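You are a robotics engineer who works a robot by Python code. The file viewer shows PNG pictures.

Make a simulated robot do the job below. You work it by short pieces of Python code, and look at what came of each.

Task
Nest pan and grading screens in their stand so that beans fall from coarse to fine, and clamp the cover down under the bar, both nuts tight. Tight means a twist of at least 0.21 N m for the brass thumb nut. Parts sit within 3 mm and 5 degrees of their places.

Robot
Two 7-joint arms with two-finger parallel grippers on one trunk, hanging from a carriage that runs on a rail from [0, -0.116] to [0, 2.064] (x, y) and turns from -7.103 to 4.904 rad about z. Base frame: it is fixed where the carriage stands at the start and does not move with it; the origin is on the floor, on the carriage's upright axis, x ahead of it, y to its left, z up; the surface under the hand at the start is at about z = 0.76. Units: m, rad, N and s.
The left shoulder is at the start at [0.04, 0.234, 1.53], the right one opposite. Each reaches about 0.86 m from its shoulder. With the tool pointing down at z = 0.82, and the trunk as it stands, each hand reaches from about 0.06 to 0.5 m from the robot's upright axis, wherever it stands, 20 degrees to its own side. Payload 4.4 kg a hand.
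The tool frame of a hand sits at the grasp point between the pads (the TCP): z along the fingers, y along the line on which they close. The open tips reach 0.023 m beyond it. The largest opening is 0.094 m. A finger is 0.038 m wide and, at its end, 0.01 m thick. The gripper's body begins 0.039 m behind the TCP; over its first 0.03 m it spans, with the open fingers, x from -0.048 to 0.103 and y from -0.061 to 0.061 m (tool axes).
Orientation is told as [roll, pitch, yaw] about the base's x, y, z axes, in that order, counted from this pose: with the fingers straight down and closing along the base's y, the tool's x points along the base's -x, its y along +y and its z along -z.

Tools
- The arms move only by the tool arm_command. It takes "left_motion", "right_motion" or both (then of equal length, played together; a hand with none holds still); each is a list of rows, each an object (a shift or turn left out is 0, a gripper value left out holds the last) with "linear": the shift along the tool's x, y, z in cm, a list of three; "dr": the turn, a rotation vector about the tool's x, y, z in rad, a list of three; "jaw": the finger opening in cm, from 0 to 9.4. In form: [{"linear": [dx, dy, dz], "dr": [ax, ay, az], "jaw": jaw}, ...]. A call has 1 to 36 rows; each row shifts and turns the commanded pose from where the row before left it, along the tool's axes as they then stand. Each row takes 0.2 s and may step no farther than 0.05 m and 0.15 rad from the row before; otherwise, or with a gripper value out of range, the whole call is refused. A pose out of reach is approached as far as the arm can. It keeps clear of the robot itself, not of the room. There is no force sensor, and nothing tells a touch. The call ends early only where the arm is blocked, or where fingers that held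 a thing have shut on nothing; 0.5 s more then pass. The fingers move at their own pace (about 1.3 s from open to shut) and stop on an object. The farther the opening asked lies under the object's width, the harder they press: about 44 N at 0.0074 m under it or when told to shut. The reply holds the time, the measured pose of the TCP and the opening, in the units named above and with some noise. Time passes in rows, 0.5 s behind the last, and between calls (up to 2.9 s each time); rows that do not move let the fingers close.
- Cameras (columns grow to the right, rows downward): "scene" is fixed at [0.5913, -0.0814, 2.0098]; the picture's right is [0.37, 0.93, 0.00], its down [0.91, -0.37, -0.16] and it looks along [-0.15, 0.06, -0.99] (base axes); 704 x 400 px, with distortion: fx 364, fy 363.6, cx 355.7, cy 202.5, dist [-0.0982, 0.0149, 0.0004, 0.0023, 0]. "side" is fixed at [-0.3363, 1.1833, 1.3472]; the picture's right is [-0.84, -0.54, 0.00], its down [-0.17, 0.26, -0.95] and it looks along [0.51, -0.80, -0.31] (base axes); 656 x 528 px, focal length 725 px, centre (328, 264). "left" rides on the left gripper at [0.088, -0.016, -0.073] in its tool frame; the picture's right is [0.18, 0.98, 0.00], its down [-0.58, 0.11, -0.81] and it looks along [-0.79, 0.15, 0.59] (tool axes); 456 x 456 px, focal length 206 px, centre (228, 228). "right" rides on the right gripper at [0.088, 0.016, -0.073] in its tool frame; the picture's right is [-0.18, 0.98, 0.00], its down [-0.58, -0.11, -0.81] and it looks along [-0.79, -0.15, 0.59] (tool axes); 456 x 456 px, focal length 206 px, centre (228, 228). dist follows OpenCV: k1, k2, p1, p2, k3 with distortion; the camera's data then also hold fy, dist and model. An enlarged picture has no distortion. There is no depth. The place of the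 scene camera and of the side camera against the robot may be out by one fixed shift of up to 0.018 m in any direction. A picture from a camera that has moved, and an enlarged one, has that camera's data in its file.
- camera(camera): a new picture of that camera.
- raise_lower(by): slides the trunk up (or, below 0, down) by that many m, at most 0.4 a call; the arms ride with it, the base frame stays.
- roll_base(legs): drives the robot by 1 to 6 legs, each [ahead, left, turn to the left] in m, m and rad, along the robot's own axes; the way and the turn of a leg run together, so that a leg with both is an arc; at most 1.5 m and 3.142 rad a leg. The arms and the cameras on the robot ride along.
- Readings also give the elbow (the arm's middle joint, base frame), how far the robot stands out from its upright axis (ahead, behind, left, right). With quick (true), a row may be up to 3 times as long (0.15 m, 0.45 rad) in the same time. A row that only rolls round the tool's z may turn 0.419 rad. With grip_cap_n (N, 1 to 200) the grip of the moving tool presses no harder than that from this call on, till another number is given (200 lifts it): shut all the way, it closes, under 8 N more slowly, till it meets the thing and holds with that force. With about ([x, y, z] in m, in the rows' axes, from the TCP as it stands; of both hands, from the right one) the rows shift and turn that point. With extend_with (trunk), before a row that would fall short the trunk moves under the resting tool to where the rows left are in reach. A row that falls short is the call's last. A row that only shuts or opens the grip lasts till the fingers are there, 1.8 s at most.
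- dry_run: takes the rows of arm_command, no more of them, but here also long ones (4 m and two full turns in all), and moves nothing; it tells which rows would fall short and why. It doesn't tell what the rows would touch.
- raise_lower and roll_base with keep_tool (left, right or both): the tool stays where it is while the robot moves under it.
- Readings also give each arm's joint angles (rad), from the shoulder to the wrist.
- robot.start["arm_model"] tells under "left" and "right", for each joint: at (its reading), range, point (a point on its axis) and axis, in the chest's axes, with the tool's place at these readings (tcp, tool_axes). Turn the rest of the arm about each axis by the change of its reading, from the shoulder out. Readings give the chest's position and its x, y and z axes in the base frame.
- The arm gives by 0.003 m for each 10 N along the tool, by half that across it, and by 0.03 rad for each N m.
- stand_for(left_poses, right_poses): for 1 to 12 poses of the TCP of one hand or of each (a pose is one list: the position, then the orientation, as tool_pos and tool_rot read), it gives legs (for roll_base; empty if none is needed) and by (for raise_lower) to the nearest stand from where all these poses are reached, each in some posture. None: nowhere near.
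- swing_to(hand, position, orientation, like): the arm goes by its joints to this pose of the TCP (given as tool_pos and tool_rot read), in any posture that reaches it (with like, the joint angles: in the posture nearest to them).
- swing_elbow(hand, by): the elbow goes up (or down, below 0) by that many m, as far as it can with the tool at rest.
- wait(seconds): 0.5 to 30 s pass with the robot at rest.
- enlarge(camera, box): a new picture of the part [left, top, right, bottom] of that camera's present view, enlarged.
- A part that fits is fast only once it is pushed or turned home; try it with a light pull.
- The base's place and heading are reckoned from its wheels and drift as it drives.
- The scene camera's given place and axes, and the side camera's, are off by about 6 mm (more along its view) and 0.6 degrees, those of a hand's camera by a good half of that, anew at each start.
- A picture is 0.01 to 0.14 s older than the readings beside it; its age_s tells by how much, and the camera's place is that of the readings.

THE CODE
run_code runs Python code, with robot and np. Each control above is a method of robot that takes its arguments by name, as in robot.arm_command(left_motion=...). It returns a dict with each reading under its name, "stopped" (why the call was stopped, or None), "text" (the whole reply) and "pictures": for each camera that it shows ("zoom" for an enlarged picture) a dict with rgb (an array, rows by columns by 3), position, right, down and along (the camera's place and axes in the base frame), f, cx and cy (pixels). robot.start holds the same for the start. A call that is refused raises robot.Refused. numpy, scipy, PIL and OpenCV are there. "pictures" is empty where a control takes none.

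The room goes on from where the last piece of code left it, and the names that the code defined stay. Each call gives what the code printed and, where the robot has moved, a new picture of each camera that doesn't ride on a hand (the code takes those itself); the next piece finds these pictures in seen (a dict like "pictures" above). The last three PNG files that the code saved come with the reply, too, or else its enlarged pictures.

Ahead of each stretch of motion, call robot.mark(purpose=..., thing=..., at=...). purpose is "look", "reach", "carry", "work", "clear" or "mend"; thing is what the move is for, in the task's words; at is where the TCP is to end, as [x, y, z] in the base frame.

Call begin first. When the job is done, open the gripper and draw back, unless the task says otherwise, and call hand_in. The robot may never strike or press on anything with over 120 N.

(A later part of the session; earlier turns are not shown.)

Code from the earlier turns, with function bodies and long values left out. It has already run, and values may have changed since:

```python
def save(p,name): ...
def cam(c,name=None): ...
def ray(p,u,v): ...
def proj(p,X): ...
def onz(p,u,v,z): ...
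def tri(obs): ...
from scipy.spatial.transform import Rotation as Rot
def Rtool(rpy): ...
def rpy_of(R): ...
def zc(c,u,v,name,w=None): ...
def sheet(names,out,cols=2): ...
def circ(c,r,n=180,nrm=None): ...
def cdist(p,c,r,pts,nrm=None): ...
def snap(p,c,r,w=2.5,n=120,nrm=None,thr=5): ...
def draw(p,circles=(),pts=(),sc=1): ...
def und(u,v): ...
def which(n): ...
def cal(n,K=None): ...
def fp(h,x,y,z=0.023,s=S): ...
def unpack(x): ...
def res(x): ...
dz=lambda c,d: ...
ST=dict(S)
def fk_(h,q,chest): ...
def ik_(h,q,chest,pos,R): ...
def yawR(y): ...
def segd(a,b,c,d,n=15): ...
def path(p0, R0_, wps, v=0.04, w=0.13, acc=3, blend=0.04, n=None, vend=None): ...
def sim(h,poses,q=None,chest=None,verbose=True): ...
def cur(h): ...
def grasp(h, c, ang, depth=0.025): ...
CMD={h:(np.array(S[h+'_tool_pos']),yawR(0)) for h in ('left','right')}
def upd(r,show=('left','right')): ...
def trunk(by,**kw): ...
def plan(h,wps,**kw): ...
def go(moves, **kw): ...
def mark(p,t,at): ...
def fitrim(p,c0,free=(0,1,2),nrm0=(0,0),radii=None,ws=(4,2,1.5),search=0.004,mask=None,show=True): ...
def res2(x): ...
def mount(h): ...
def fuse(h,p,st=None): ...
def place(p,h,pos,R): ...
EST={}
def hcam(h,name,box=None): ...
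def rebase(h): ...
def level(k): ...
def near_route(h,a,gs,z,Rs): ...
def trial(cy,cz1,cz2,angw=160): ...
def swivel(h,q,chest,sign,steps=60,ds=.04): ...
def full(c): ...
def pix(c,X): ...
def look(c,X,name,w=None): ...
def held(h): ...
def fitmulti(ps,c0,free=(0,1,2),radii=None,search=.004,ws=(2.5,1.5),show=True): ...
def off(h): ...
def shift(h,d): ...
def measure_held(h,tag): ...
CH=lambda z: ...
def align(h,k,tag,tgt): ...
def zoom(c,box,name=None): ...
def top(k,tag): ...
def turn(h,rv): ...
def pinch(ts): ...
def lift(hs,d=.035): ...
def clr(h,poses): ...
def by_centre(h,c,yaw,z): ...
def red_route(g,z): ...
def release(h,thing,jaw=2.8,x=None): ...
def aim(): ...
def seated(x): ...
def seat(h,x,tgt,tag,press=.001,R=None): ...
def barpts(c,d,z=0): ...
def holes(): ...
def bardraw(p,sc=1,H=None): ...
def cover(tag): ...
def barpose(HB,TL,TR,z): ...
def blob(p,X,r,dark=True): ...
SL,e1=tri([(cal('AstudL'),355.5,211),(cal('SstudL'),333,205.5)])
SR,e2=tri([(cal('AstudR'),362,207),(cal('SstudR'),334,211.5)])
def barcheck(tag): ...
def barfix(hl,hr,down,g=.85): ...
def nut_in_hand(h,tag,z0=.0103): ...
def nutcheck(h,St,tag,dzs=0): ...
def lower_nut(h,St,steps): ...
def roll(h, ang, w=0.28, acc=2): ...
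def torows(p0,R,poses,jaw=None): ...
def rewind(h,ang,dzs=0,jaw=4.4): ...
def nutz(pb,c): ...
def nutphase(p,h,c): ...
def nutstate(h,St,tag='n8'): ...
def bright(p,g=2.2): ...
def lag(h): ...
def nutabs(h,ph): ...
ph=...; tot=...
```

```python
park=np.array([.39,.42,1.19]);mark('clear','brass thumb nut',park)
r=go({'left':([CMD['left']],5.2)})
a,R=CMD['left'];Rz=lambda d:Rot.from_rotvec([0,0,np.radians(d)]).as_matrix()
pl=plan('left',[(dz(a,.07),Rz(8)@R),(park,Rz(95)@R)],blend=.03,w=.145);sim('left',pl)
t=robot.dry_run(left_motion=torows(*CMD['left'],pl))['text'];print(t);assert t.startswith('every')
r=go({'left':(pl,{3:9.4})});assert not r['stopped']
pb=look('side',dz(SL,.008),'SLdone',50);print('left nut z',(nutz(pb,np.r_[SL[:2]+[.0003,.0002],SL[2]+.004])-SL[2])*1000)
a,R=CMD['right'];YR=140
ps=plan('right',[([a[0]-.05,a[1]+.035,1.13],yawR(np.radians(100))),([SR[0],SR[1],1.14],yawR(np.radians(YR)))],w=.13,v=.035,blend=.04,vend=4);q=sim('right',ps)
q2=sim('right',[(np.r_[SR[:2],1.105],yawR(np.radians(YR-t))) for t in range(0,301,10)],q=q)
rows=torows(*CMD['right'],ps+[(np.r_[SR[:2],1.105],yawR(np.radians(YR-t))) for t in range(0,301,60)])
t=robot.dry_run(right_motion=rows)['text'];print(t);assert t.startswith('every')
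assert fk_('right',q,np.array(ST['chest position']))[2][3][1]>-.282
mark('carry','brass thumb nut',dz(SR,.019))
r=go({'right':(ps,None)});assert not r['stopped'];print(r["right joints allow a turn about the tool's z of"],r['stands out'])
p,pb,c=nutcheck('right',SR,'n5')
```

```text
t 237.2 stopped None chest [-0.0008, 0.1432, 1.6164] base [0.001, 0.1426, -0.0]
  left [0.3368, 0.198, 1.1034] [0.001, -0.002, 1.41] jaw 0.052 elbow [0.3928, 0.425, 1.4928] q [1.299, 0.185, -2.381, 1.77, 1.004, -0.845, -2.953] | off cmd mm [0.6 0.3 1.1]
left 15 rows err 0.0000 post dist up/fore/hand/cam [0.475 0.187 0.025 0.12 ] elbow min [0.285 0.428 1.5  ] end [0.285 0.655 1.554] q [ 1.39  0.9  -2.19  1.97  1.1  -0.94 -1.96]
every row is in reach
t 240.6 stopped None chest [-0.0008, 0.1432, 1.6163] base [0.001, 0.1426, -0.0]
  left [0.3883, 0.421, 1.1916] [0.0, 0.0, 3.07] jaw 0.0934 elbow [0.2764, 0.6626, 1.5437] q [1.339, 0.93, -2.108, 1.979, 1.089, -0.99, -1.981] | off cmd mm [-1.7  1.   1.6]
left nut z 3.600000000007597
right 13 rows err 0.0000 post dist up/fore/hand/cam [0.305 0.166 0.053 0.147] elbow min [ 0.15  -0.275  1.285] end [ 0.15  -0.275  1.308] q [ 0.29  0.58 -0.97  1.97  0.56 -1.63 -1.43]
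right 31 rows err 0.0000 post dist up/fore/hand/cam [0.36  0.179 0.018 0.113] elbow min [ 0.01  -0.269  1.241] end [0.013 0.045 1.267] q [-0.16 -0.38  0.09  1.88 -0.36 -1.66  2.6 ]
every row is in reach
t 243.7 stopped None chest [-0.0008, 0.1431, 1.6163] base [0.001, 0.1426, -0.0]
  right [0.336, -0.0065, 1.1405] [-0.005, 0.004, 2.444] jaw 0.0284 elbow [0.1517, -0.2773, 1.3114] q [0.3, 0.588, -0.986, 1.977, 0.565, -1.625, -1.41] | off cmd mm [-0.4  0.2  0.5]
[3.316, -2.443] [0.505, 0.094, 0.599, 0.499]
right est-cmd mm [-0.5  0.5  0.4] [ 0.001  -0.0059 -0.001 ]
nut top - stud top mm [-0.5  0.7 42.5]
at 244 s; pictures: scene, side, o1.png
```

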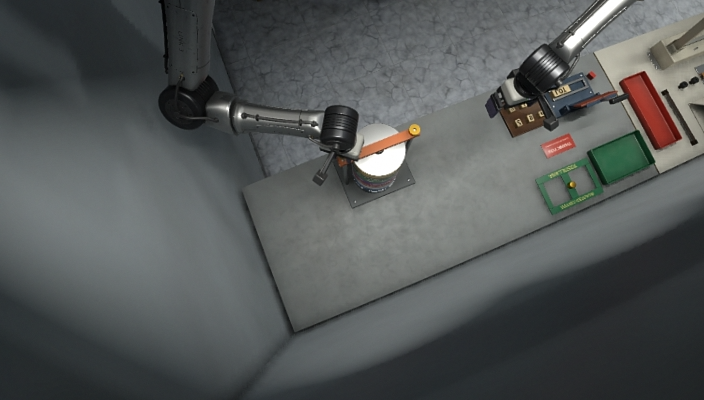

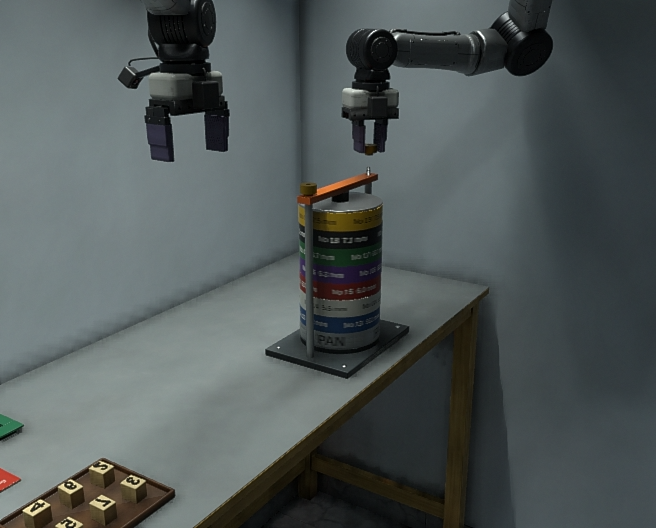

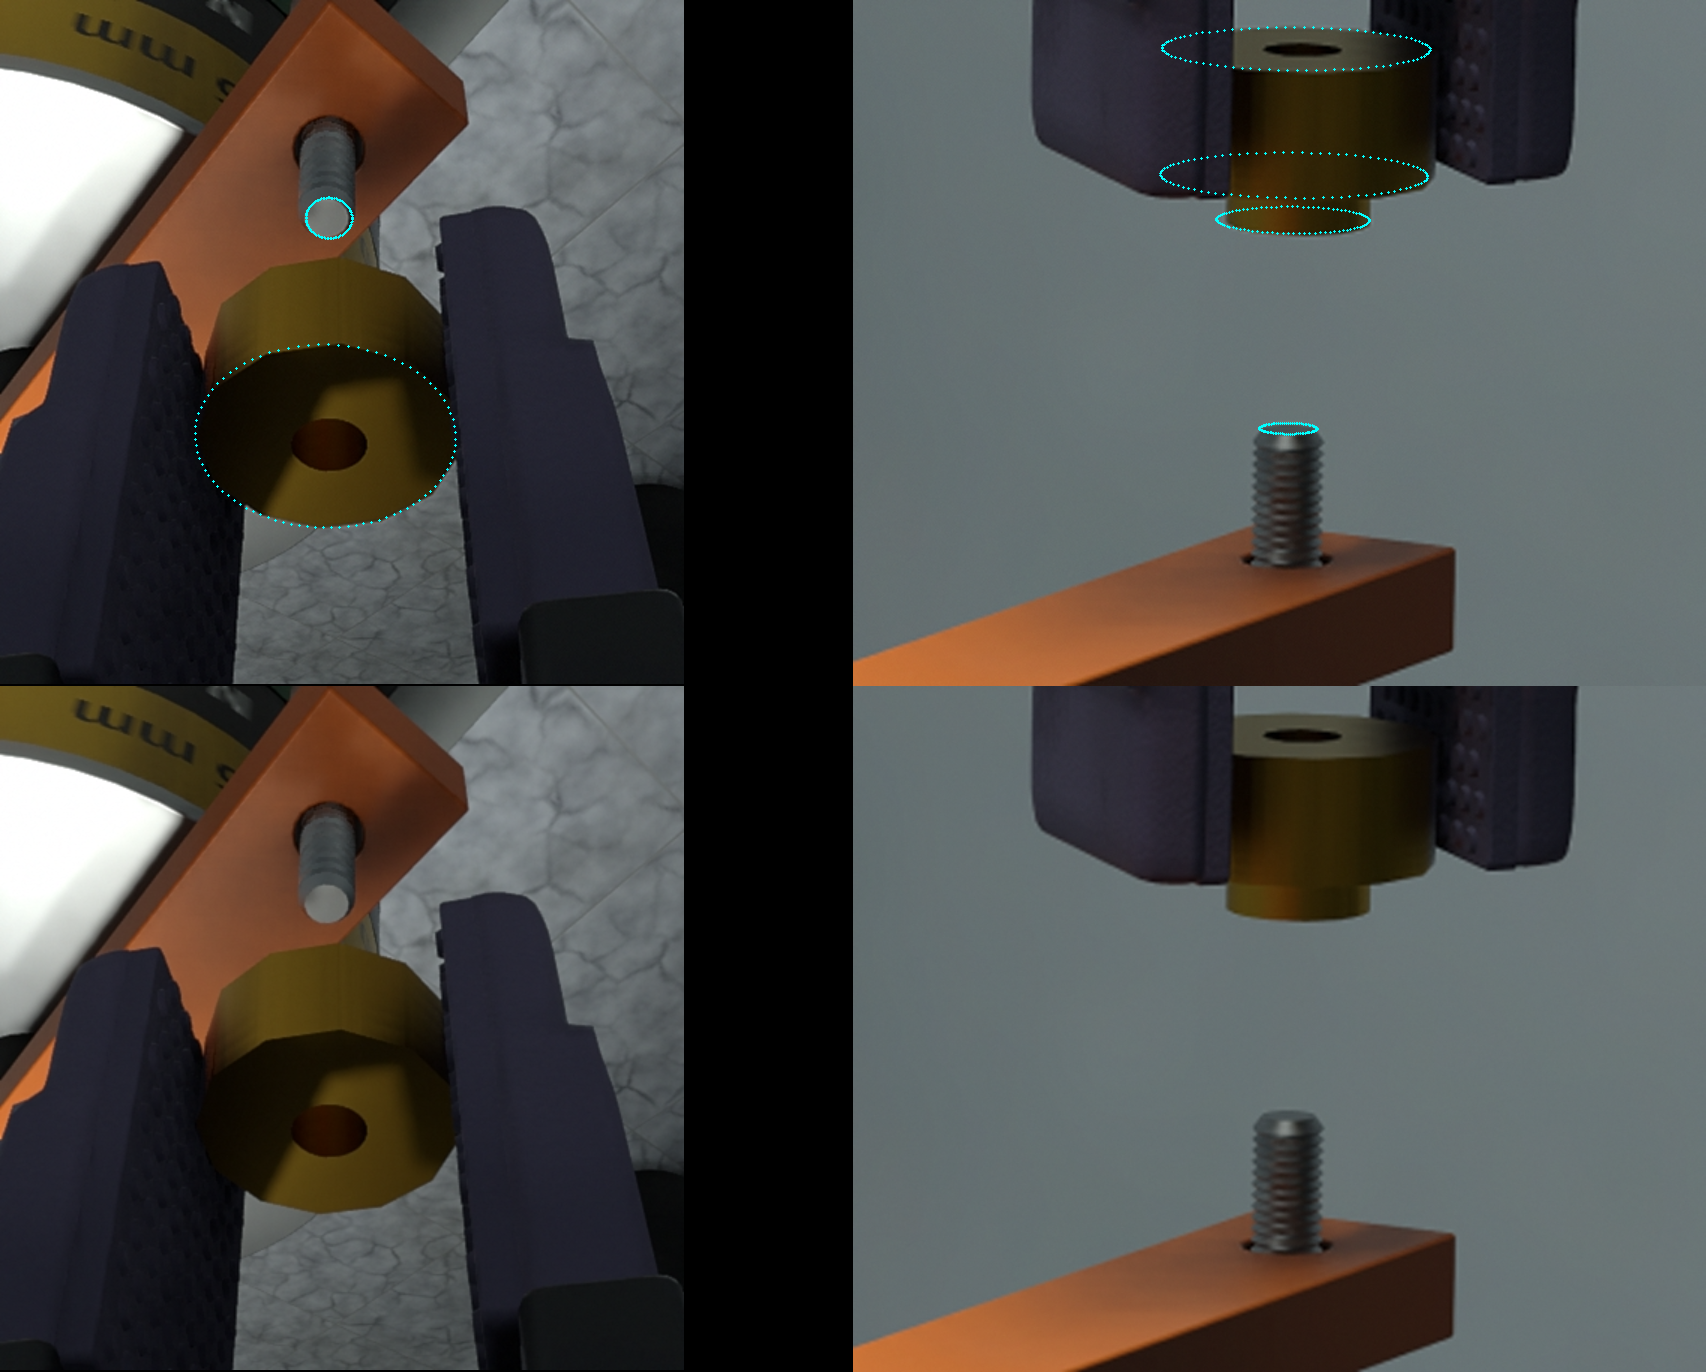

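```python
s_,e1=tri([(p,326.5/1.5,217.5/1.5),(pb,(1288-853)/1.3,429/1.3)]);n_,e2=tri([(p,329/1.5,444.5/1.5),(pb,(1302.5-853)/1.3,49/1.3)]);d=n_-s_;print(d*1000,e1,e2)
a,R=CMD['right'];b=a+np.r_[-d[:2]*.7,-(d[2]-.019-.002)]
r=go({'right':(plan('right',[(b,None)],v=.007,acc=1,vend=2),None)})
p,pb,c=nutcheck('right',SR,'n6')
print(robot.dry_run(right_motion=torows(*CMD['right'],roll('right',np.radians(300),w=.3)))['text'])
```

```text
[-1.1406  0.2022 42.5412] [np.float64(0.00017347751095871022), np.float64(0.000173477510958795)] [np.float64(0.00017274132010636843), np.float64(0.00017274132010631506)]
t 245.1 stopped None chest [-0.0008, 0.1431, 1.6163] base [0.001, 0.1427, -0.0]
  right [0.336, -0.0066, 1.1197] [-0.005, 0.004, 2.444] jaw 0.0284 elbow [0.1511, -0.2736, 1.3044] q [0.288, 0.579, -1.0, 1.918, 0.545, -1.567, -1.428] | off cmd mm [-1.2  0.3  1.2]
right est-cmd mm [-1.   0.3  0.4] [ 0.0011 -0.0065 -0.0027]
nut top - stud top mm [-0.3  0.3 20.9]
every row is in reach
at 245 s; pictures: scene, side, o1.png
```

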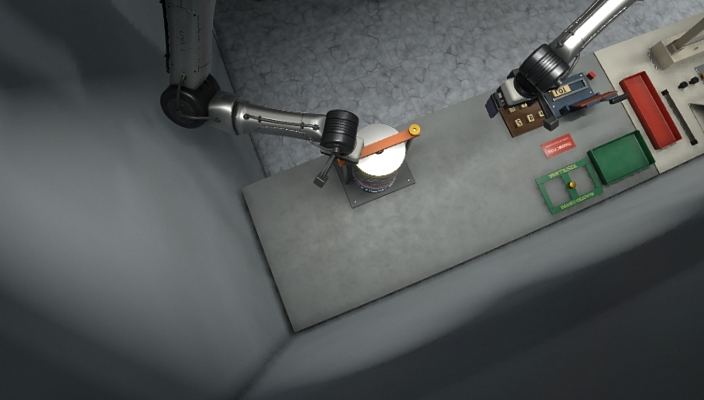

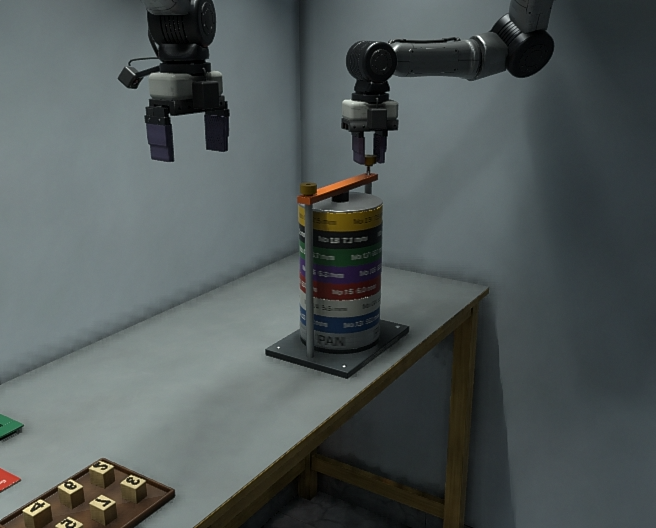

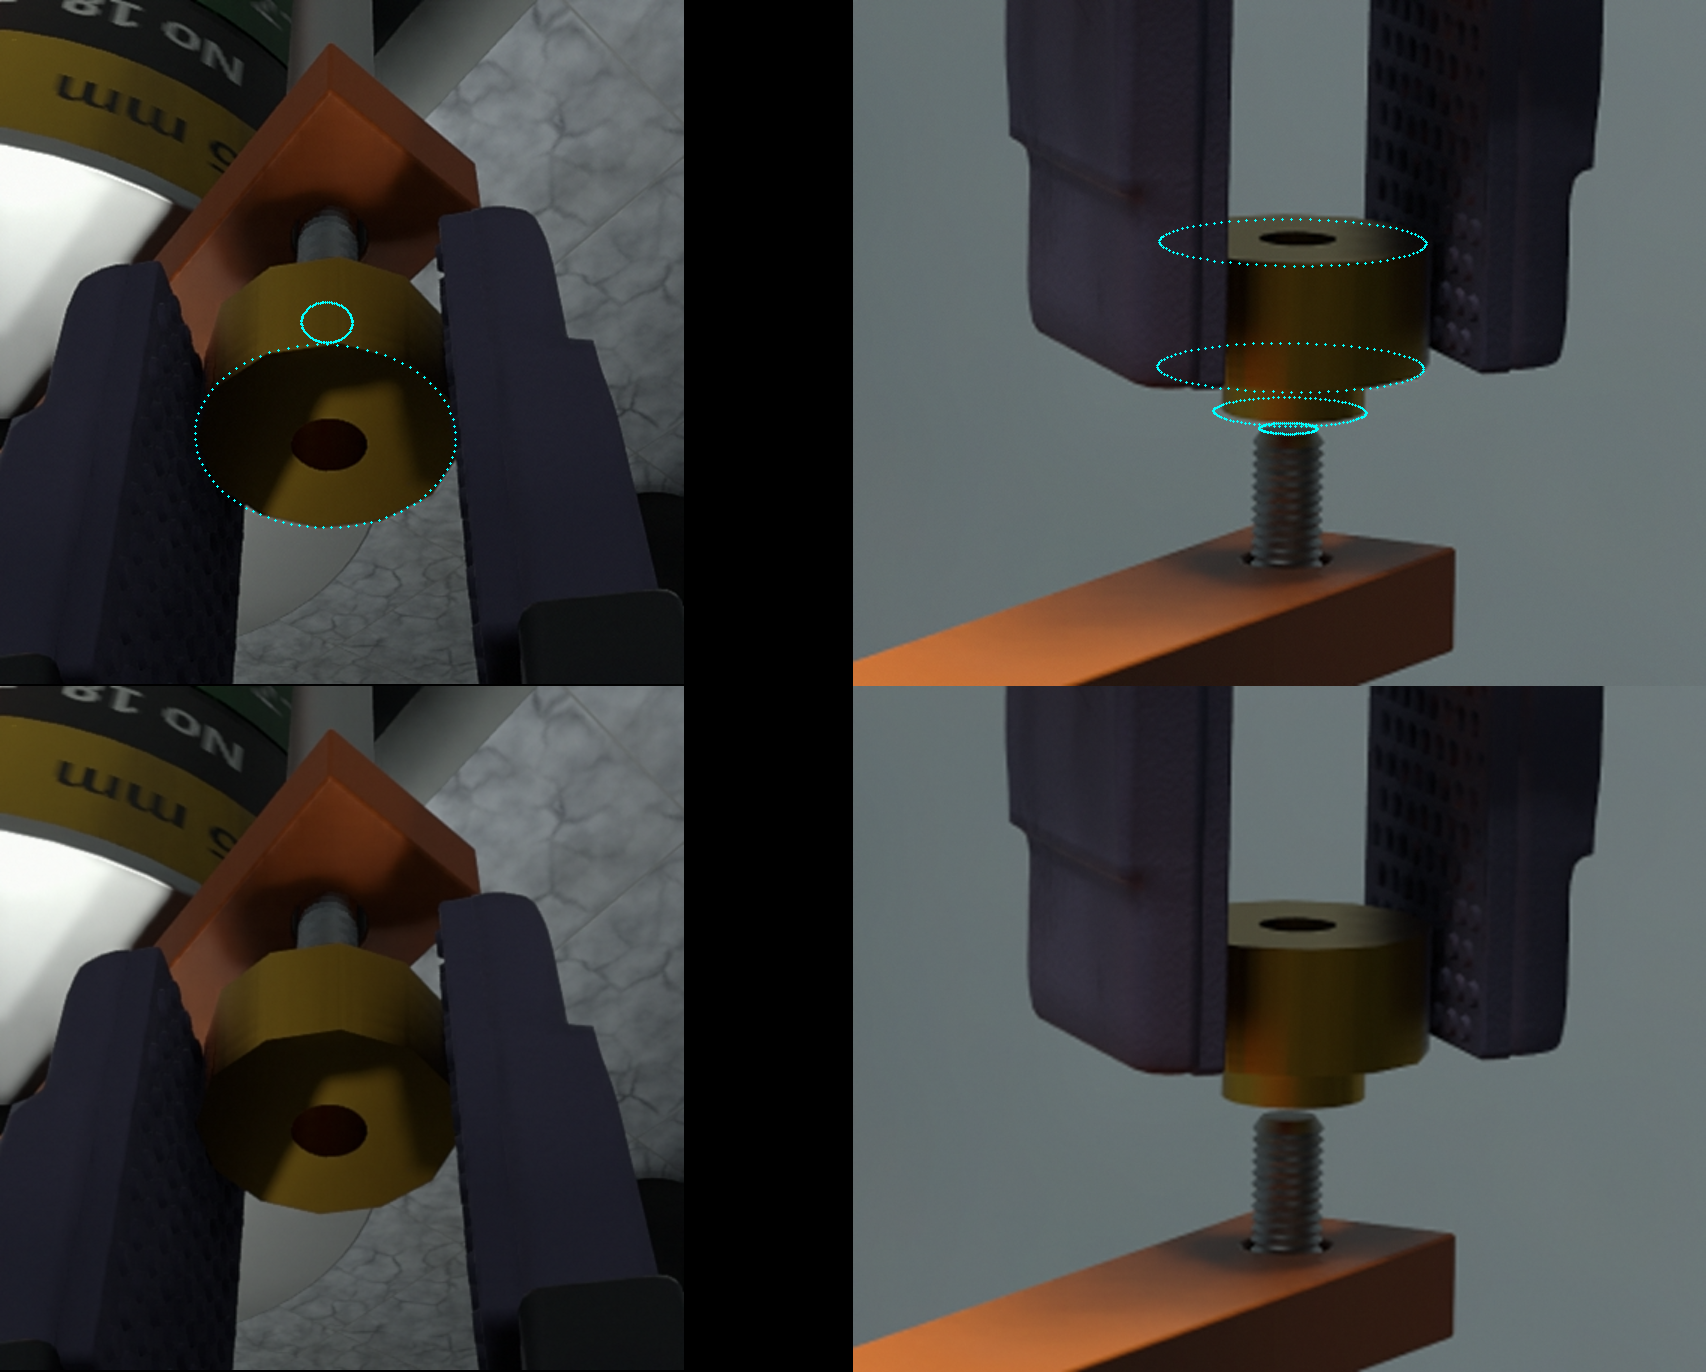

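```python
import inspect
print([j['range'] for j in robot.start['arm_model']['right']['joints']] if 'joints' in robot.start['arm_model']['right'] else robot.start['arm_model']['right'])
h='right'
tgt=CMD[h][0]+np.array([.0005,.0002,-.006])
mark('carry','brass thumb nut',dz(tgt,-.0085))
r=go({h:(plan(h,[(CMD[h][0]+np.array([.0005,.0002,-.001]),None),(tgt,None)],v=.003,acc=1),None)})
p,pb,c=nutcheck(h,SR,'n7')
```

```text
{'at': [0.58765, 0.10786, -0.1508, 1.42698, 0.18954, -1.99386, 0.14573], 'range': [[-1.15192, 2.96706], [-0.40143, 2.56563], [-2.56563, 2.56563], [0.03491, 2.51327], [-2.86234, 2.86234], [-2.00713, 2.00713], [-3.00197, 3.00197]], 'point': [[0.04, -0.1614, 0.0], [0.04, -0.2343, 0.0], [0.1019, -0.2464, -0.0929], [0.2724, -0.27, -0.2931], [0.3797, -0.2602, -0.2783], [0.5794, -0.2309, -0.1875], [0.5794, -0.2309, -0.2425]], 'axis': [[0.0, -1.0, 0.0], [-0.8322, 0.0, -0.5545], [0.5512, -0.1077, -0.8274], [0.0661, -0.9829, 0.1719], [0.9021, 0.1325, 0.4106], [0.1452, -0.9894, 0.0001], [0.0, -0.0001, -1.0]], 'slides': [False, False, False, False, False, False, False], 'tcp': [0.5794, -0.2309, -0.3495], 'tool_axes': [[-1.0, -0.0001, 0.0], [-0.0001, 1.0, -0.0001], [0.0, -0.0001, -1.0]]}
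t 246.2 stopped None chest [-0.0008, 0.1432, 1.6163] base [0.001, 0.1427, -0.0]
  right [0.3369, -0.0059, 1.1132] [-0.005, 0.004, 2.444] jaw 0.0284 elbow [0.1489, -0.2734, 1.3063] q [0.286, 0.574, -1.005, 1.897, 0.539, -1.552, -1.433] | off cmd mm [-0.8  0.8  0.7]
right est-cmd mm [-0.9  0.3 -0.3] [ 0.0007 -0.0063 -0.001 ]
nut top - stud top mm [ 0.3  0.5 14.3]
at 246 s; pictures: scene, side, o1.png
```

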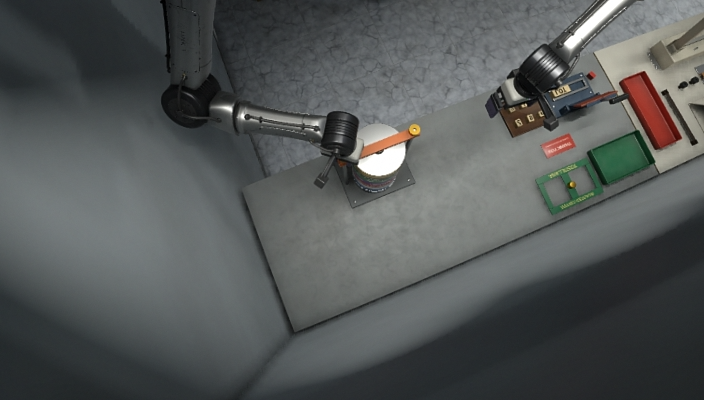

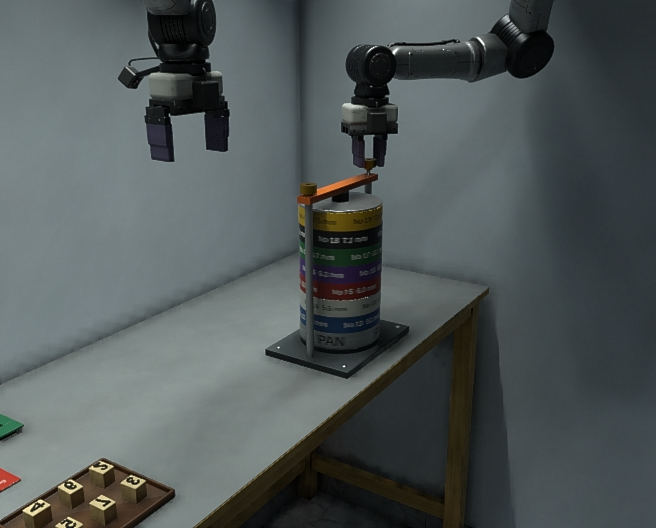

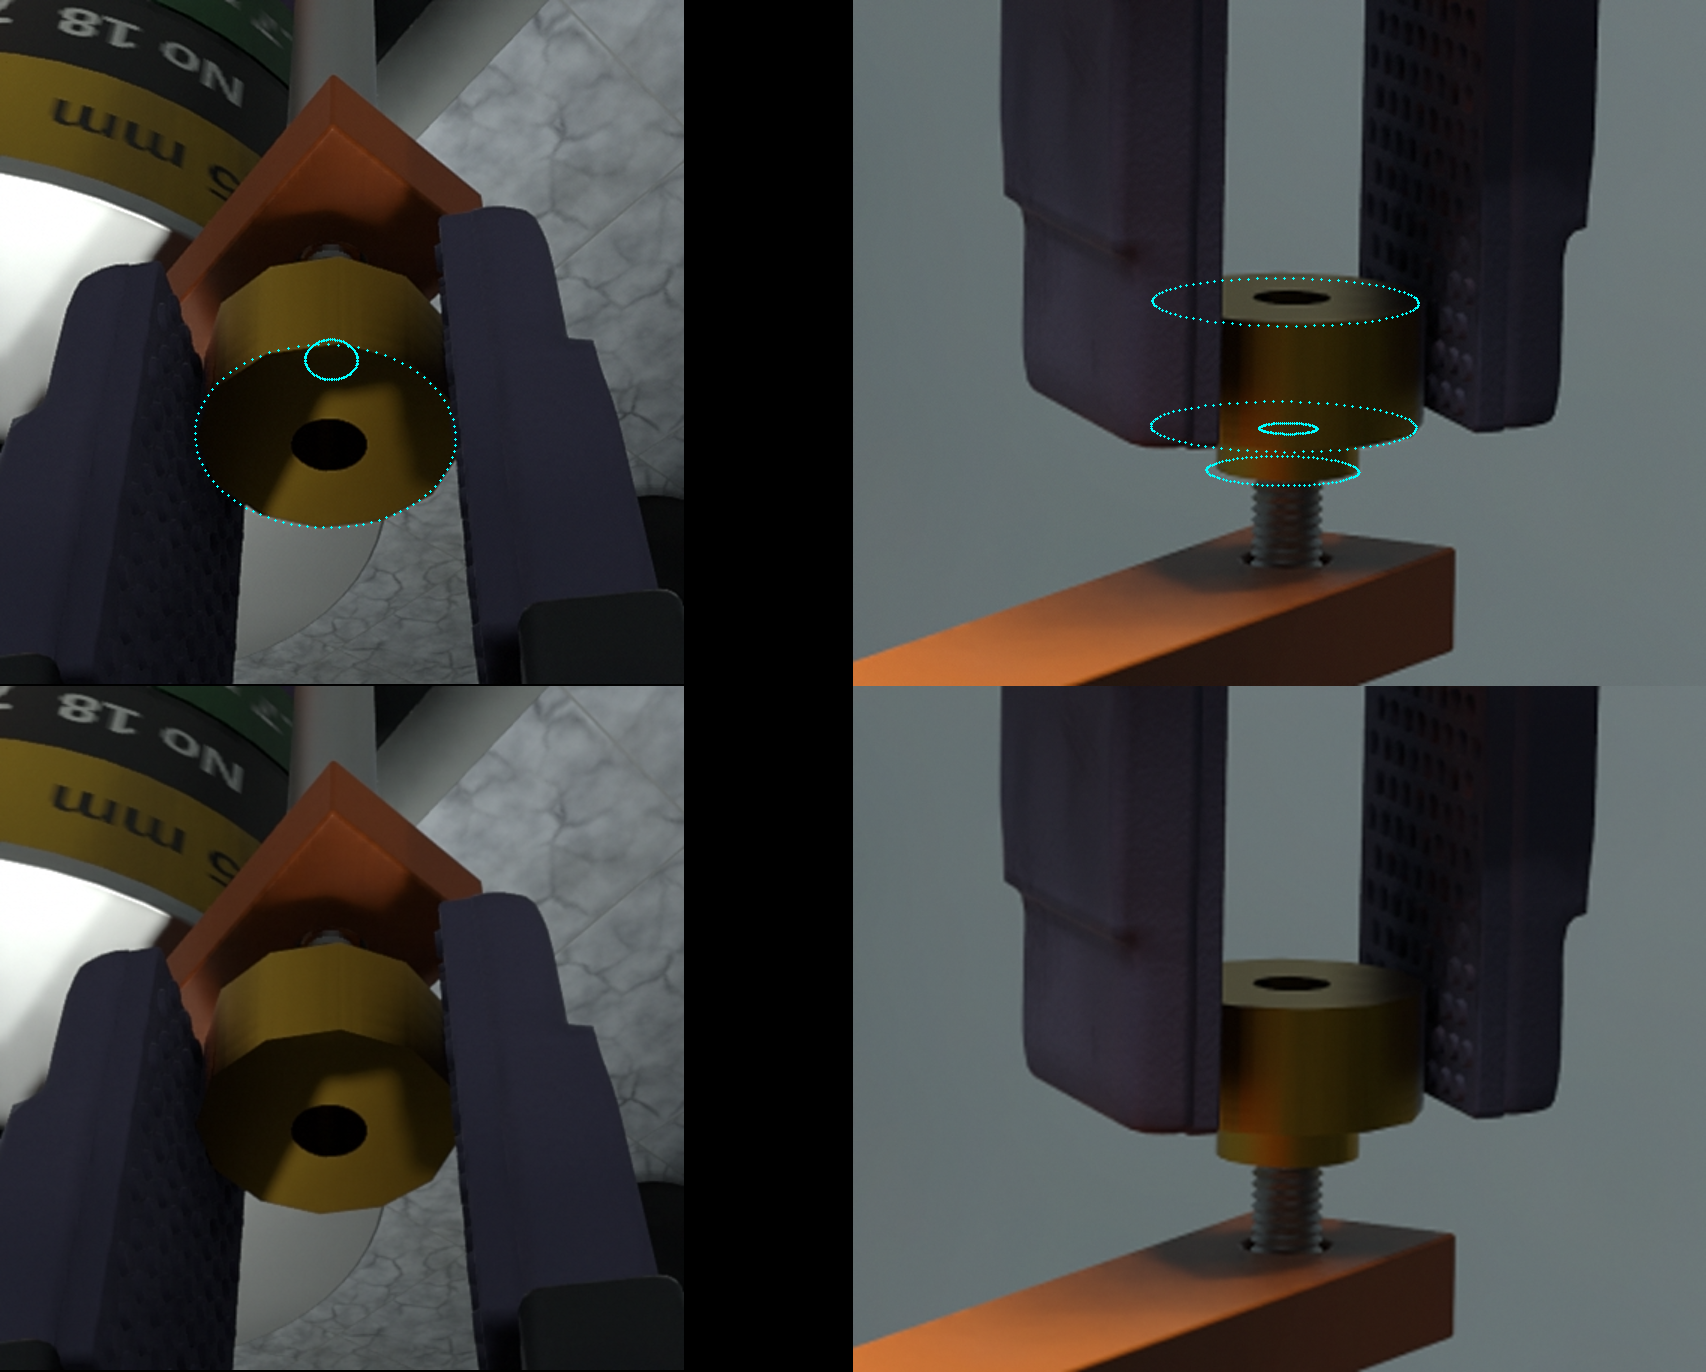

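```python
z0,ph0=nutstate(h,SR)
r=go({h:(plan(h,[(dz(CMD[h][0],-.008),None)],v=.003,acc=1),None)})
z0,ph0=nutstate(h,SR);print(nutabs(h,ph0),lag(h))
ps=roll(h,np.radians(300),w=.3)
q=sim(h,ps)
for k in range(4):
    q=sim(h,ps[::-1],q=q);q=sim(h,ps,q=q)
print(robot.dry_run(right_motion=torows(*CMD[h],ps,None))['text'])
```

```text
right est-cmd mm [-0.9  0.3 -0.3] [ 0.0007 -0.0063 -0.001 ]
nut top - stud top mm [ 0.3  0.5 14.3]
  nut z 14.71 flats vs pads deg, amp [-0.17  0.19]
t 247.4 stopped None chest [-0.0007, 0.1432, 1.6164] base [0.001, 0.1427, -0.0]
  right [0.3369, -0.0069, 1.1072] [-0.005, 0.002, 2.444] jaw 0.0284 elbow [0.1496, -0.2729, 1.3049] q [0.284, 0.571, -1.009, 1.883, 0.536, -1.539, -1.436] | off cmd mm [-0.8 -0.2  2.7]
right est-cmd mm [-0.6  0.8  2. ] [ 0.0017 -0.0043 -0.0012]
nut top - stud top mm [0.6 1.  8.6]
  nut z 8.91 flats vs pads deg, amp [0.05 0.19]
19.88028595129427 -0.0012113627765426107
right 20 rows err 0.0001 post dist up/fore/hand/cam [0.359 0.179 0.017 0.112] elbow min [ 0.011 -0.268  1.241] end [0.014 0.041 1.266] q [-0.16 -0.37  0.08  1.87 -0.35 -1.66  2.61]
right 20 rows err 0.0001 post dist up/fore/hand/cam [0.359 0.179 0.017 0.112] elbow min [ 0.011 -0.293  1.241] end [ 0.2   -0.293  1.344] q [ 0.51  0.65 -1.31  1.87  0.66 -1.41 -1.16]
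right 20 rows err 0.0001 post dist up/fore/hand/cam [0.359 0.179 0.017 0.112] elbow min [ 0.011 -0.293  1.241] end [0.013 0.033 1.263] q [-0.16 -0.34  0.06  1.87 -0.33 -1.67  2.64]
right 20 rows err 0.0001 post dist up/fore/hand/cam [0.359 0.179 0.017 0.112] elbow min [ 0.011 -0.294  1.241] end [ 0.204 -0.294  1.347] q [ 0.53  0.65 -1.33  1.87  0.67 -1.4  -1.15]
right 20 rows err 0.0001 post dist up/fore/hand/cam [0.359 0.179 0.017 0.112] elbow min [ 0.011 -0.294  1.241] end [0.012 0.024 1.26 ] q [-0.16 -0.32  0.03  1.87 -0.31 -1.68  2.67]
right 20 rows err 0.0001 post dist up/fore/hand/cam [0.359 0.179 0.017 0.112] elbow min [ 0.011 -0.295  1.241] end [ 0.208 -0.295  1.35 ] q [ 0.54  0.66 -1.36  1.87  0.68 -1.39 -1.14]
right 20 rows err 0.0001 post dist up/fore/hand/cam [0.359 0.179 0.017 0.112] elbow min [ 0.011 -0.295  1.241] end [0.012 0.015 1.257] q [-0.16 -0.29  0.01  1.87 -0.28 -1.69  2.7 ]
right 20 rows err 0.0001 post dist up/fore/hand/cam [0.359 0.179 0.017 0.112] elbow min [ 0.011 -0.296  1.241] end [ 0.212 -0.296  1.353] q [ 0.56  0.66 -1.38  1.87  0.69 -1.38 -1.12]
right 20 rows err 0.0001 post dist up/fore/hand/cam [0.359 0.179 0.017 0.112] elbow min [ 0.011 -0.296  1.241] end [0.011 0.005 1.254] q [-0.16 -0.26 -0.02  1.87 -0.26 -1.7   2.73]
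every row is in reach
at 247 s; pictures: scene, side, o1.png
```

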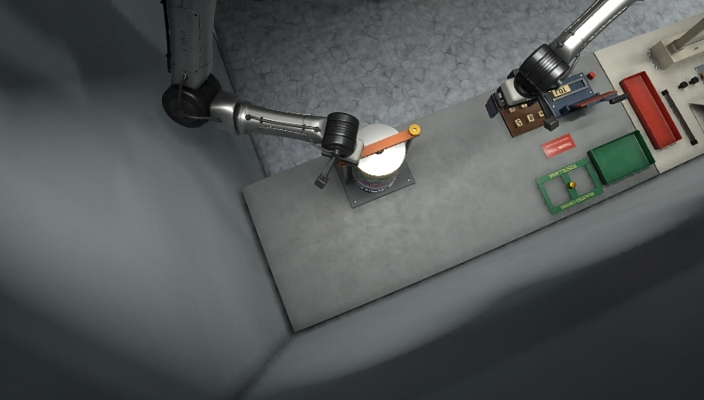

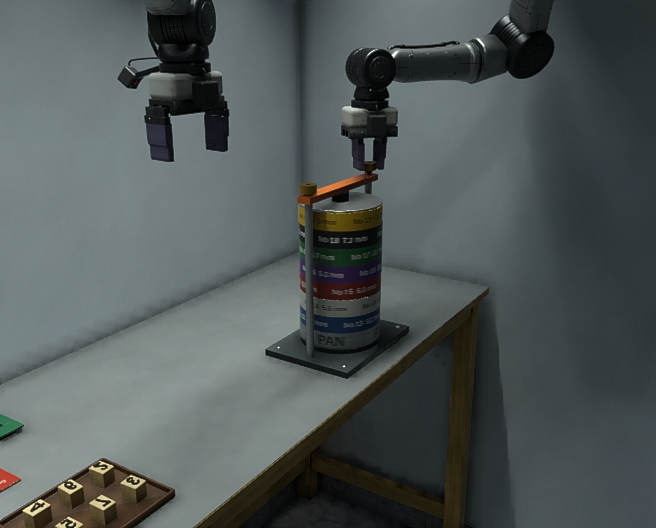

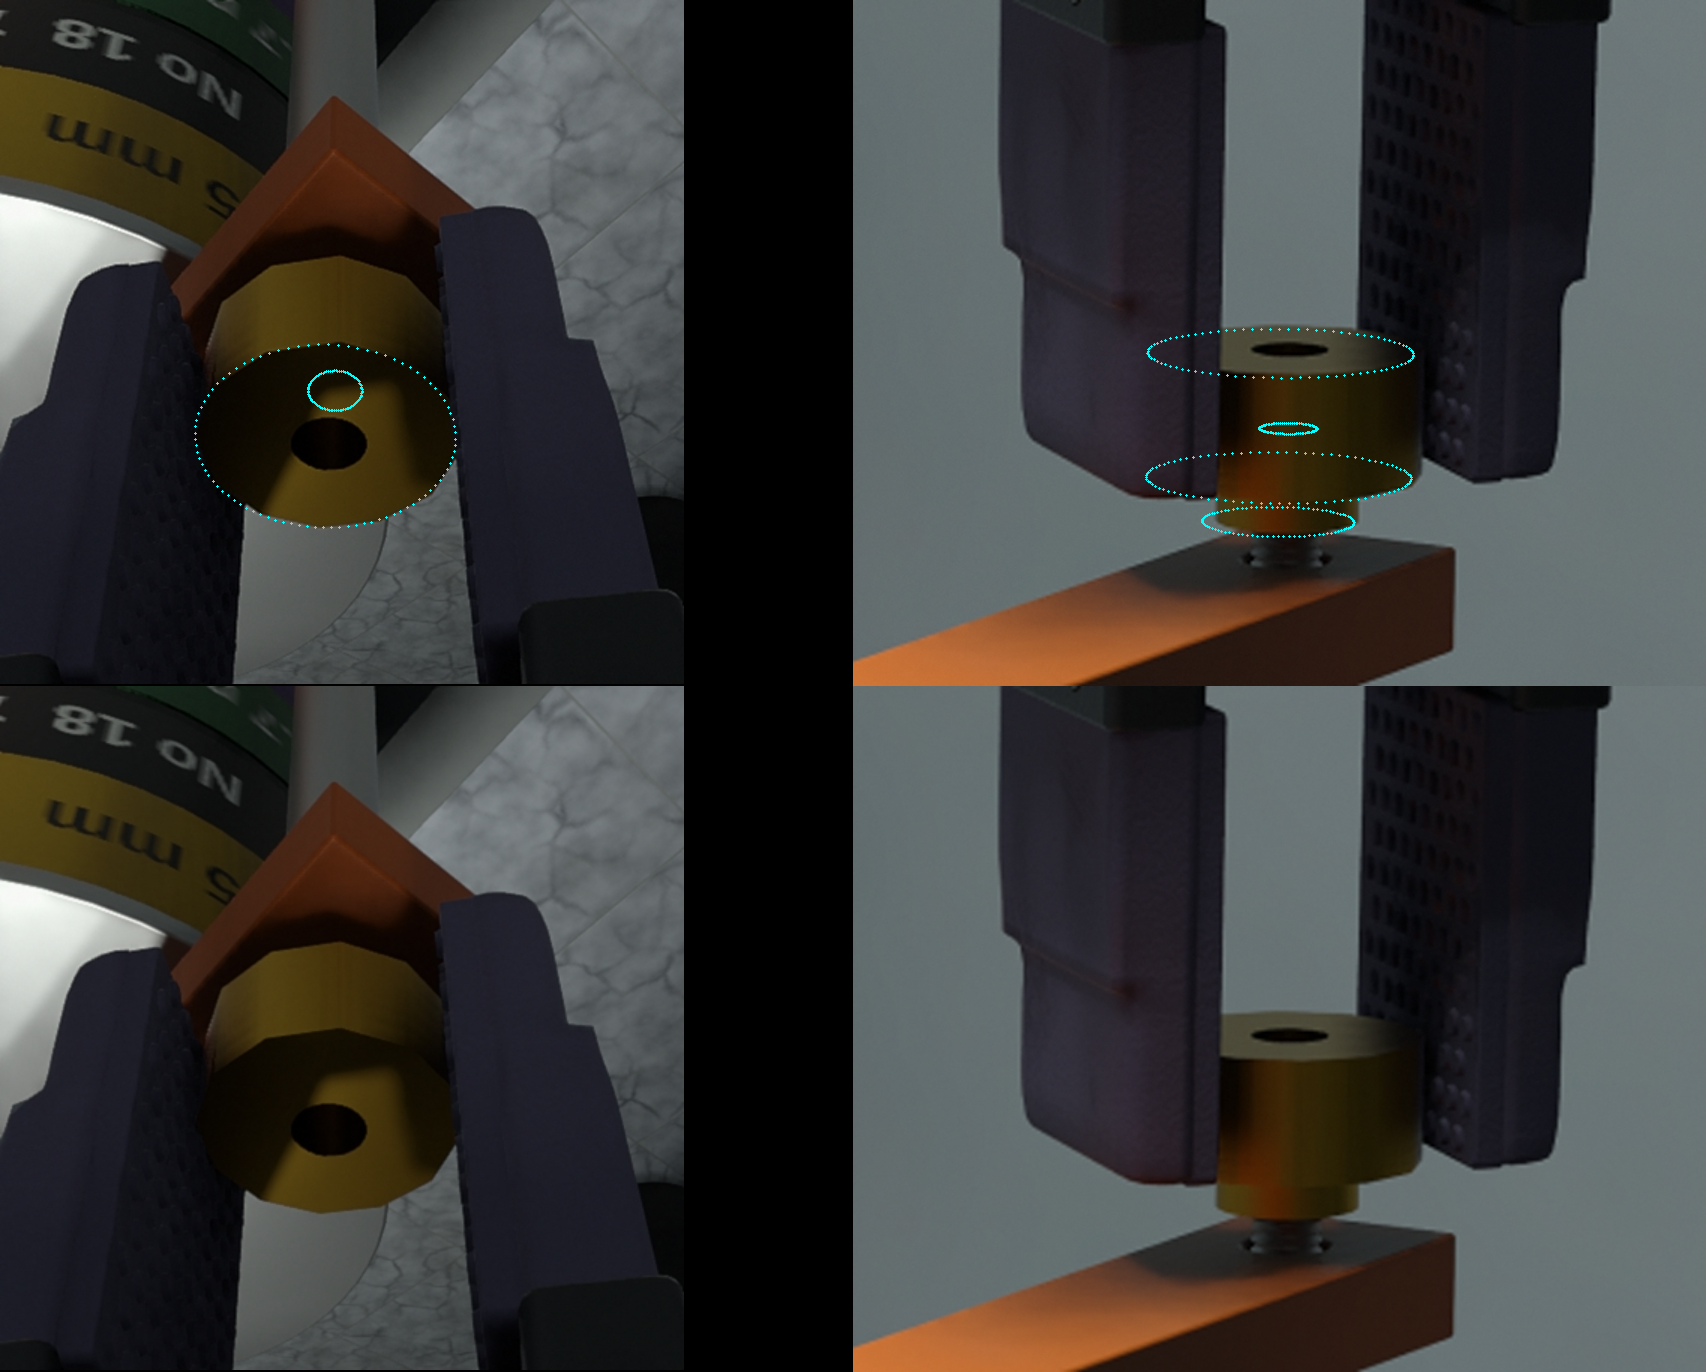

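```python
a=CMD[h][0];R0=CMD[h][1]
def simseq(seq):
    q=np.array(ST[h+'_joint angles']);chest=np.array(ST['chest position']);y=140
    for s in seq:
        o=[]
        for t in np.linspace(y,y-s,int(abs(s)/10)+1)[1:]:
            q,e=ik_(h,q,chest,a,R0@Rot.from_rotvec([0,0,np.radians(140-t)]).as_matrix());_,_,pts,_=fk_(h,q,chest);o.append(np.r_[t,pts[3],q])
        o=np.array(o);y-=s
        print(s,'yaw',y,'elbow ymin %.3f'%o[:,2].min(),'end',o[-1,1:4].round(3),'q',q.round(2),'q2min %.2f'%o[:,5].min())
    return o
o=simseq([300]);print(o.round(2))
print();simseq([310,-300,300,-300,300,-300,300,-270,254])
print();simseq([260,-240,240,-240,240,-240,240,-240,240,-240,244]);
```

```text
300 yaw -160 elbow ymin -0.265 end [0.014 0.037 1.264] q [-0.16 -0.35  0.07  1.87 -0.34 -1.67  2.63] q2min -0.35
[[ 130.      0.14   -0.27    1.3     0.25    0.55   -0.96    1.87    0.52
    -1.55   -1.3 ]
 [ 120.      0.13   -0.26    1.29    0.22    0.53   -0.91    1.87    0.49
    -1.57   -1.16]
 [ 110.      0.12   -0.25    1.29    0.19    0.51   -0.87    1.87    0.47
    -1.59   -1.03]
 [ 100.      0.11   -0.24    1.28    0.16    0.48   -0.82    1.87    0.44
    -1.61   -0.89]
 [  90.      0.1    -0.24    1.28    0.12    0.45   -0.77    1.87    0.41
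    -1.63   -0.76]
 [  80.      0.1    -0.23    1.27    0.09    0.42   -0.72    1.87    0.38
    -1.65   -0.62]
 [  70.      0.09   -0.22    1.27    0.06    0.39   -0.67    1.87    0.35
    -1.67   -0.5 ]
 [  60.      0.08   -0.2     1.26    0.04    0.36   -0.62    1.87    0.31
    -1.68   -0.37]
 [  50.      0.07   -0.19    1.26    0.01    0.32   -0.57    1.87    0.27
    -1.7    -0.24]
 [  40.      0.06   -0.18    1.25   -0.02    0.28   -0.52    1.87    0.23
    -1.71   -0.12]
 [  30.      0.05   -0.17    1.25   -0.04    0.24   -0.48    1.87    0.19
    -1.72    0.  ]
 [  20.      0.04   -0.15    1.25   -0.06    0.19   -0.43    1.87    0.15
    -1.73    0.12]
 [  10.      0.04   -0.13    1.24   -0.08    0.15   -0.38    1.87    0.11
    -1.74    0.24]
 [   0.      0.03   -0.12    1.24   -0.1     0.1    -0.34    1.87    0.06
    -1.74    0.36]
 [ -10.      0.03   -0.1     1.24   -0.12    0.05   -0.29    1.87    0.02
    -1.74    0.47]
 [ -20.      0.02   -0.08    1.24   -0.13    0.     -0.25    1.87   -0.03
    -1.74    0.59]
 [ -30.      0.02   -0.07    1.24   -0.14   -0.05   -0.2     1.87   -0.07
    -1.74    0.7 ]
 [ -40.      0.01   -0.05    1.24   -0.15   -0.1    -0.16    1.87   -0.12
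    -1.74    0.82]
 [ -50.      0.01   -0.03    1.25   -0.16   -0.15   -0.11    1.87   -0.17
    -1.73    0.93]
 [ -60.      0.01   -0.01    1.25   -0.16   -0.2    -0.07    1.87   -0.21
    -1.72    1.05]
 [ -70.      0.01    0.      1.25   -0.16   -0.25   -0.02    1.87   -0.26
    -1.7     1.17]
 [ -80.      0.01    0.02    1.26   -0.16   -0.3     0.02    1.87   -0.3
    -1.69    1.29]
 [ -90.      0.01    0.04    1.26   -0.16   -0.35    0.07    1.87   -0.34
    -1.67    1.41]
 [-100.      0.01    0.04    1.26   -0.16   -0.35    0.07    1.87   -0.34
    -1.67    1.58]
 [-110.      0.01    0.04    1.26   -0.16   -0.35    0.07    1.87   -0.34
    -1.67    1.75]
 [-120.      0.01    0.04    1.26   -0.16   -0.35    0.07    1.87   -0.34
    -1.67    1.93]
 [-130.      0.01    0.04    1.26   -0.16   -0.35    0.07    1.87   -0.34
    -1.67    2.1 ]
 [-140.      0.01    0.04    1.26   -0.16   -0.35    0.07    1.87   -0.34
    -1.67    2.28]
 [-150.      0.01    0.04    1.26   -0.16   -0.35    0.07    1.87   -0.34
    -1.67    2.45]
 [-160.      0.01    0.04    1.26   -0.16   -0.35    0.07    1.87   -0.34
    -1.67    2.63]]

310 yaw -170 elbow ymin -0.265 end [0.014 0.037 1.264] q [-0.16 -0.35  0.07  1.87 -0.34 -1.67  2.8 ] q2min -0.35
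-300 yaw 130 elbow ymin -0.295 end [ 0.206 -0.295  1.348] q [ 0.53  0.65 -1.34  1.87  0.67 -1.39 -1.07] q2min -0.30
300 yaw -170 elbow ymin -0.293 end [0.013 0.03  1.262] q [-0.16 -0.33  0.05  1.87 -0.32 -1.68  2.82] q2min -0.33
-300 yaw 130 elbow ymin -0.295 end [ 0.209 -0.295  1.35 ] q [ 0.55  0.66 -1.36  1.87  0.68 -1.39 -1.06] q2min -0.28
300 yaw -170 elbow ymin -0.294 end [0.012 0.024 1.26 ] q [-0.16 -0.31  0.03  1.87 -0.31 -1.68  2.85] q2min -0.31
-300 yaw 130 elbow ymin -0.296 end [ 0.212 -0.296  1.353] q [ 0.56  0.66 -1.38  1.87  0.68 -1.38 -1.05] q2min -0.26
300 yaw -170 elbow ymin -0.294 end [0.012 0.017 1.257] q [-0.16 -0.29  0.01  1.87 -0.29 -1.69  2.87] q2min -0.29
-270 yaw 100 elbow ymin -0.291 end [ 0.193 -0.291  1.338] q [ 0.47  0.64 -1.27  1.87  0.65 -1.43 -0.59] q2min -0.24
254 yaw -154 elbow ymin -0.288 end [ 0.011 -0.018  1.249] q [-0.16 -0.19 -0.08  1.87 -0.2  -1.72  2.7 ] q2min -0.19

260 yaw -120 elbow ymin -0.265 end [0.014 0.037 1.264] q [-0.16 -0.35  0.07  1.87 -0.34 -1.67  1.93] q2min -0.35
-240 yaw 120 elbow ymin -0.277 end [ 0.159 -0.277  1.312] q [ 0.33  0.59 -1.07  1.87  0.57 -1.51 -1.06] q2min -0.30
240 yaw -120 elbow ymin -0.272 end [0.013 0.032 1.262] q [-0.16 -0.34  0.06  1.87 -0.33 -1.67  1.94] q2min -0.34
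-240 yaw 120 elbow ymin -0.278 end [ 0.162 -0.278  1.314] q [ 0.34  0.59 -1.08  1.87  0.57 -1.5  -1.05] q2min -0.29
240 yaw -120 elbow ymin -0.273 end [0.013 0.028 1.261] q [-0.16 -0.33  0.04  1.87 -0.32 -1.68  1.96] q2min -0.33
-240 yaw 120 elbow ymin -0.279 end [ 0.164 -0.279  1.316] q [ 0.35  0.6  -1.1   1.87  0.58 -1.5  -1.04] q2min -0.28
240 yaw -120 elbow ymin -0.275 end [0.012 0.023 1.259] q [-0.16 -0.31  0.03  1.87 -0.3  -1.68  1.98] q2min -0.31
-240 yaw 120 elbow ymin -0.280 end [ 0.166 -0.28   1.318] q [ 0.36  0.6  -1.11  1.87  0.59 -1.49 -1.03] q2min -0.26
240 yaw -120 elbow ymin -0.276 end [0.012 0.017 1.258] q [-0.16 -0.3   0.02  1.87 -0.29 -1.69  1.99] q2min -0.30
-240 yaw 120 elbow ymin -0.282 end [ 0.169 -0.282  1.32 ] q [ 0.37  0.61 -1.13  1.87  0.59 -1.49 -1.02] q2min -0.24
244 yaw -124 elbow ymin -0.278 end [0.012 0.019 1.258] q [-0.16 -0.3   0.02  1.87 -0.29 -1.69  2.06] q2min -0.30
at 247 s; pictures: none, as the robot has not moved
```

```python
mark('work','brass thumb nut',dz(CMD[h][0],-.003))
r=go({h:(roll(h,np.radians(260),w=.28),None)})
TOT=260
z0,ph0=nutstate(h,SR);print(nutabs(h,ph0),lag(h))
q=sim(h,roll(h,-np.radians(240),w=.35))
```

```text
t 251.5 stopped None chest [-0.0007, 0.1432, 1.6166] base [0.001, 0.1427, -0.0]
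  right [0.3372, -0.0053, 1.1064] [-0.001, -0.001, -2.094] jaw 0.0284 elbow [0.0096, -0.0194, 1.2476] q [-0.164, -0.185, -0.086, 1.876, -0.199, -1.724, 2.119] | off cmd mm [-0.5  1.4  1.9]
right est-cmd mm [24.5 -6.4  1.6] [0.0002 0.0007 0.7931]
nut top - stud top mm [25.8 -6.6  8.2]
  nut z 10.44 flats vs pads deg, amp [0.17 0.2 ]
25.268480029223667 0.7930753621142937
right 14 rows err 0.0000 post dist up/fore/hand/cam [0.359 0.179 0.017 0.112] elbow min [ 0.012 -0.289  1.241] end [ 0.187 -0.289  1.333] q [ 0.45  0.63 -1.23  1.87  0.63 -1.44 -0.96]
at 252 s; pictures: scene, side, o1.png
```

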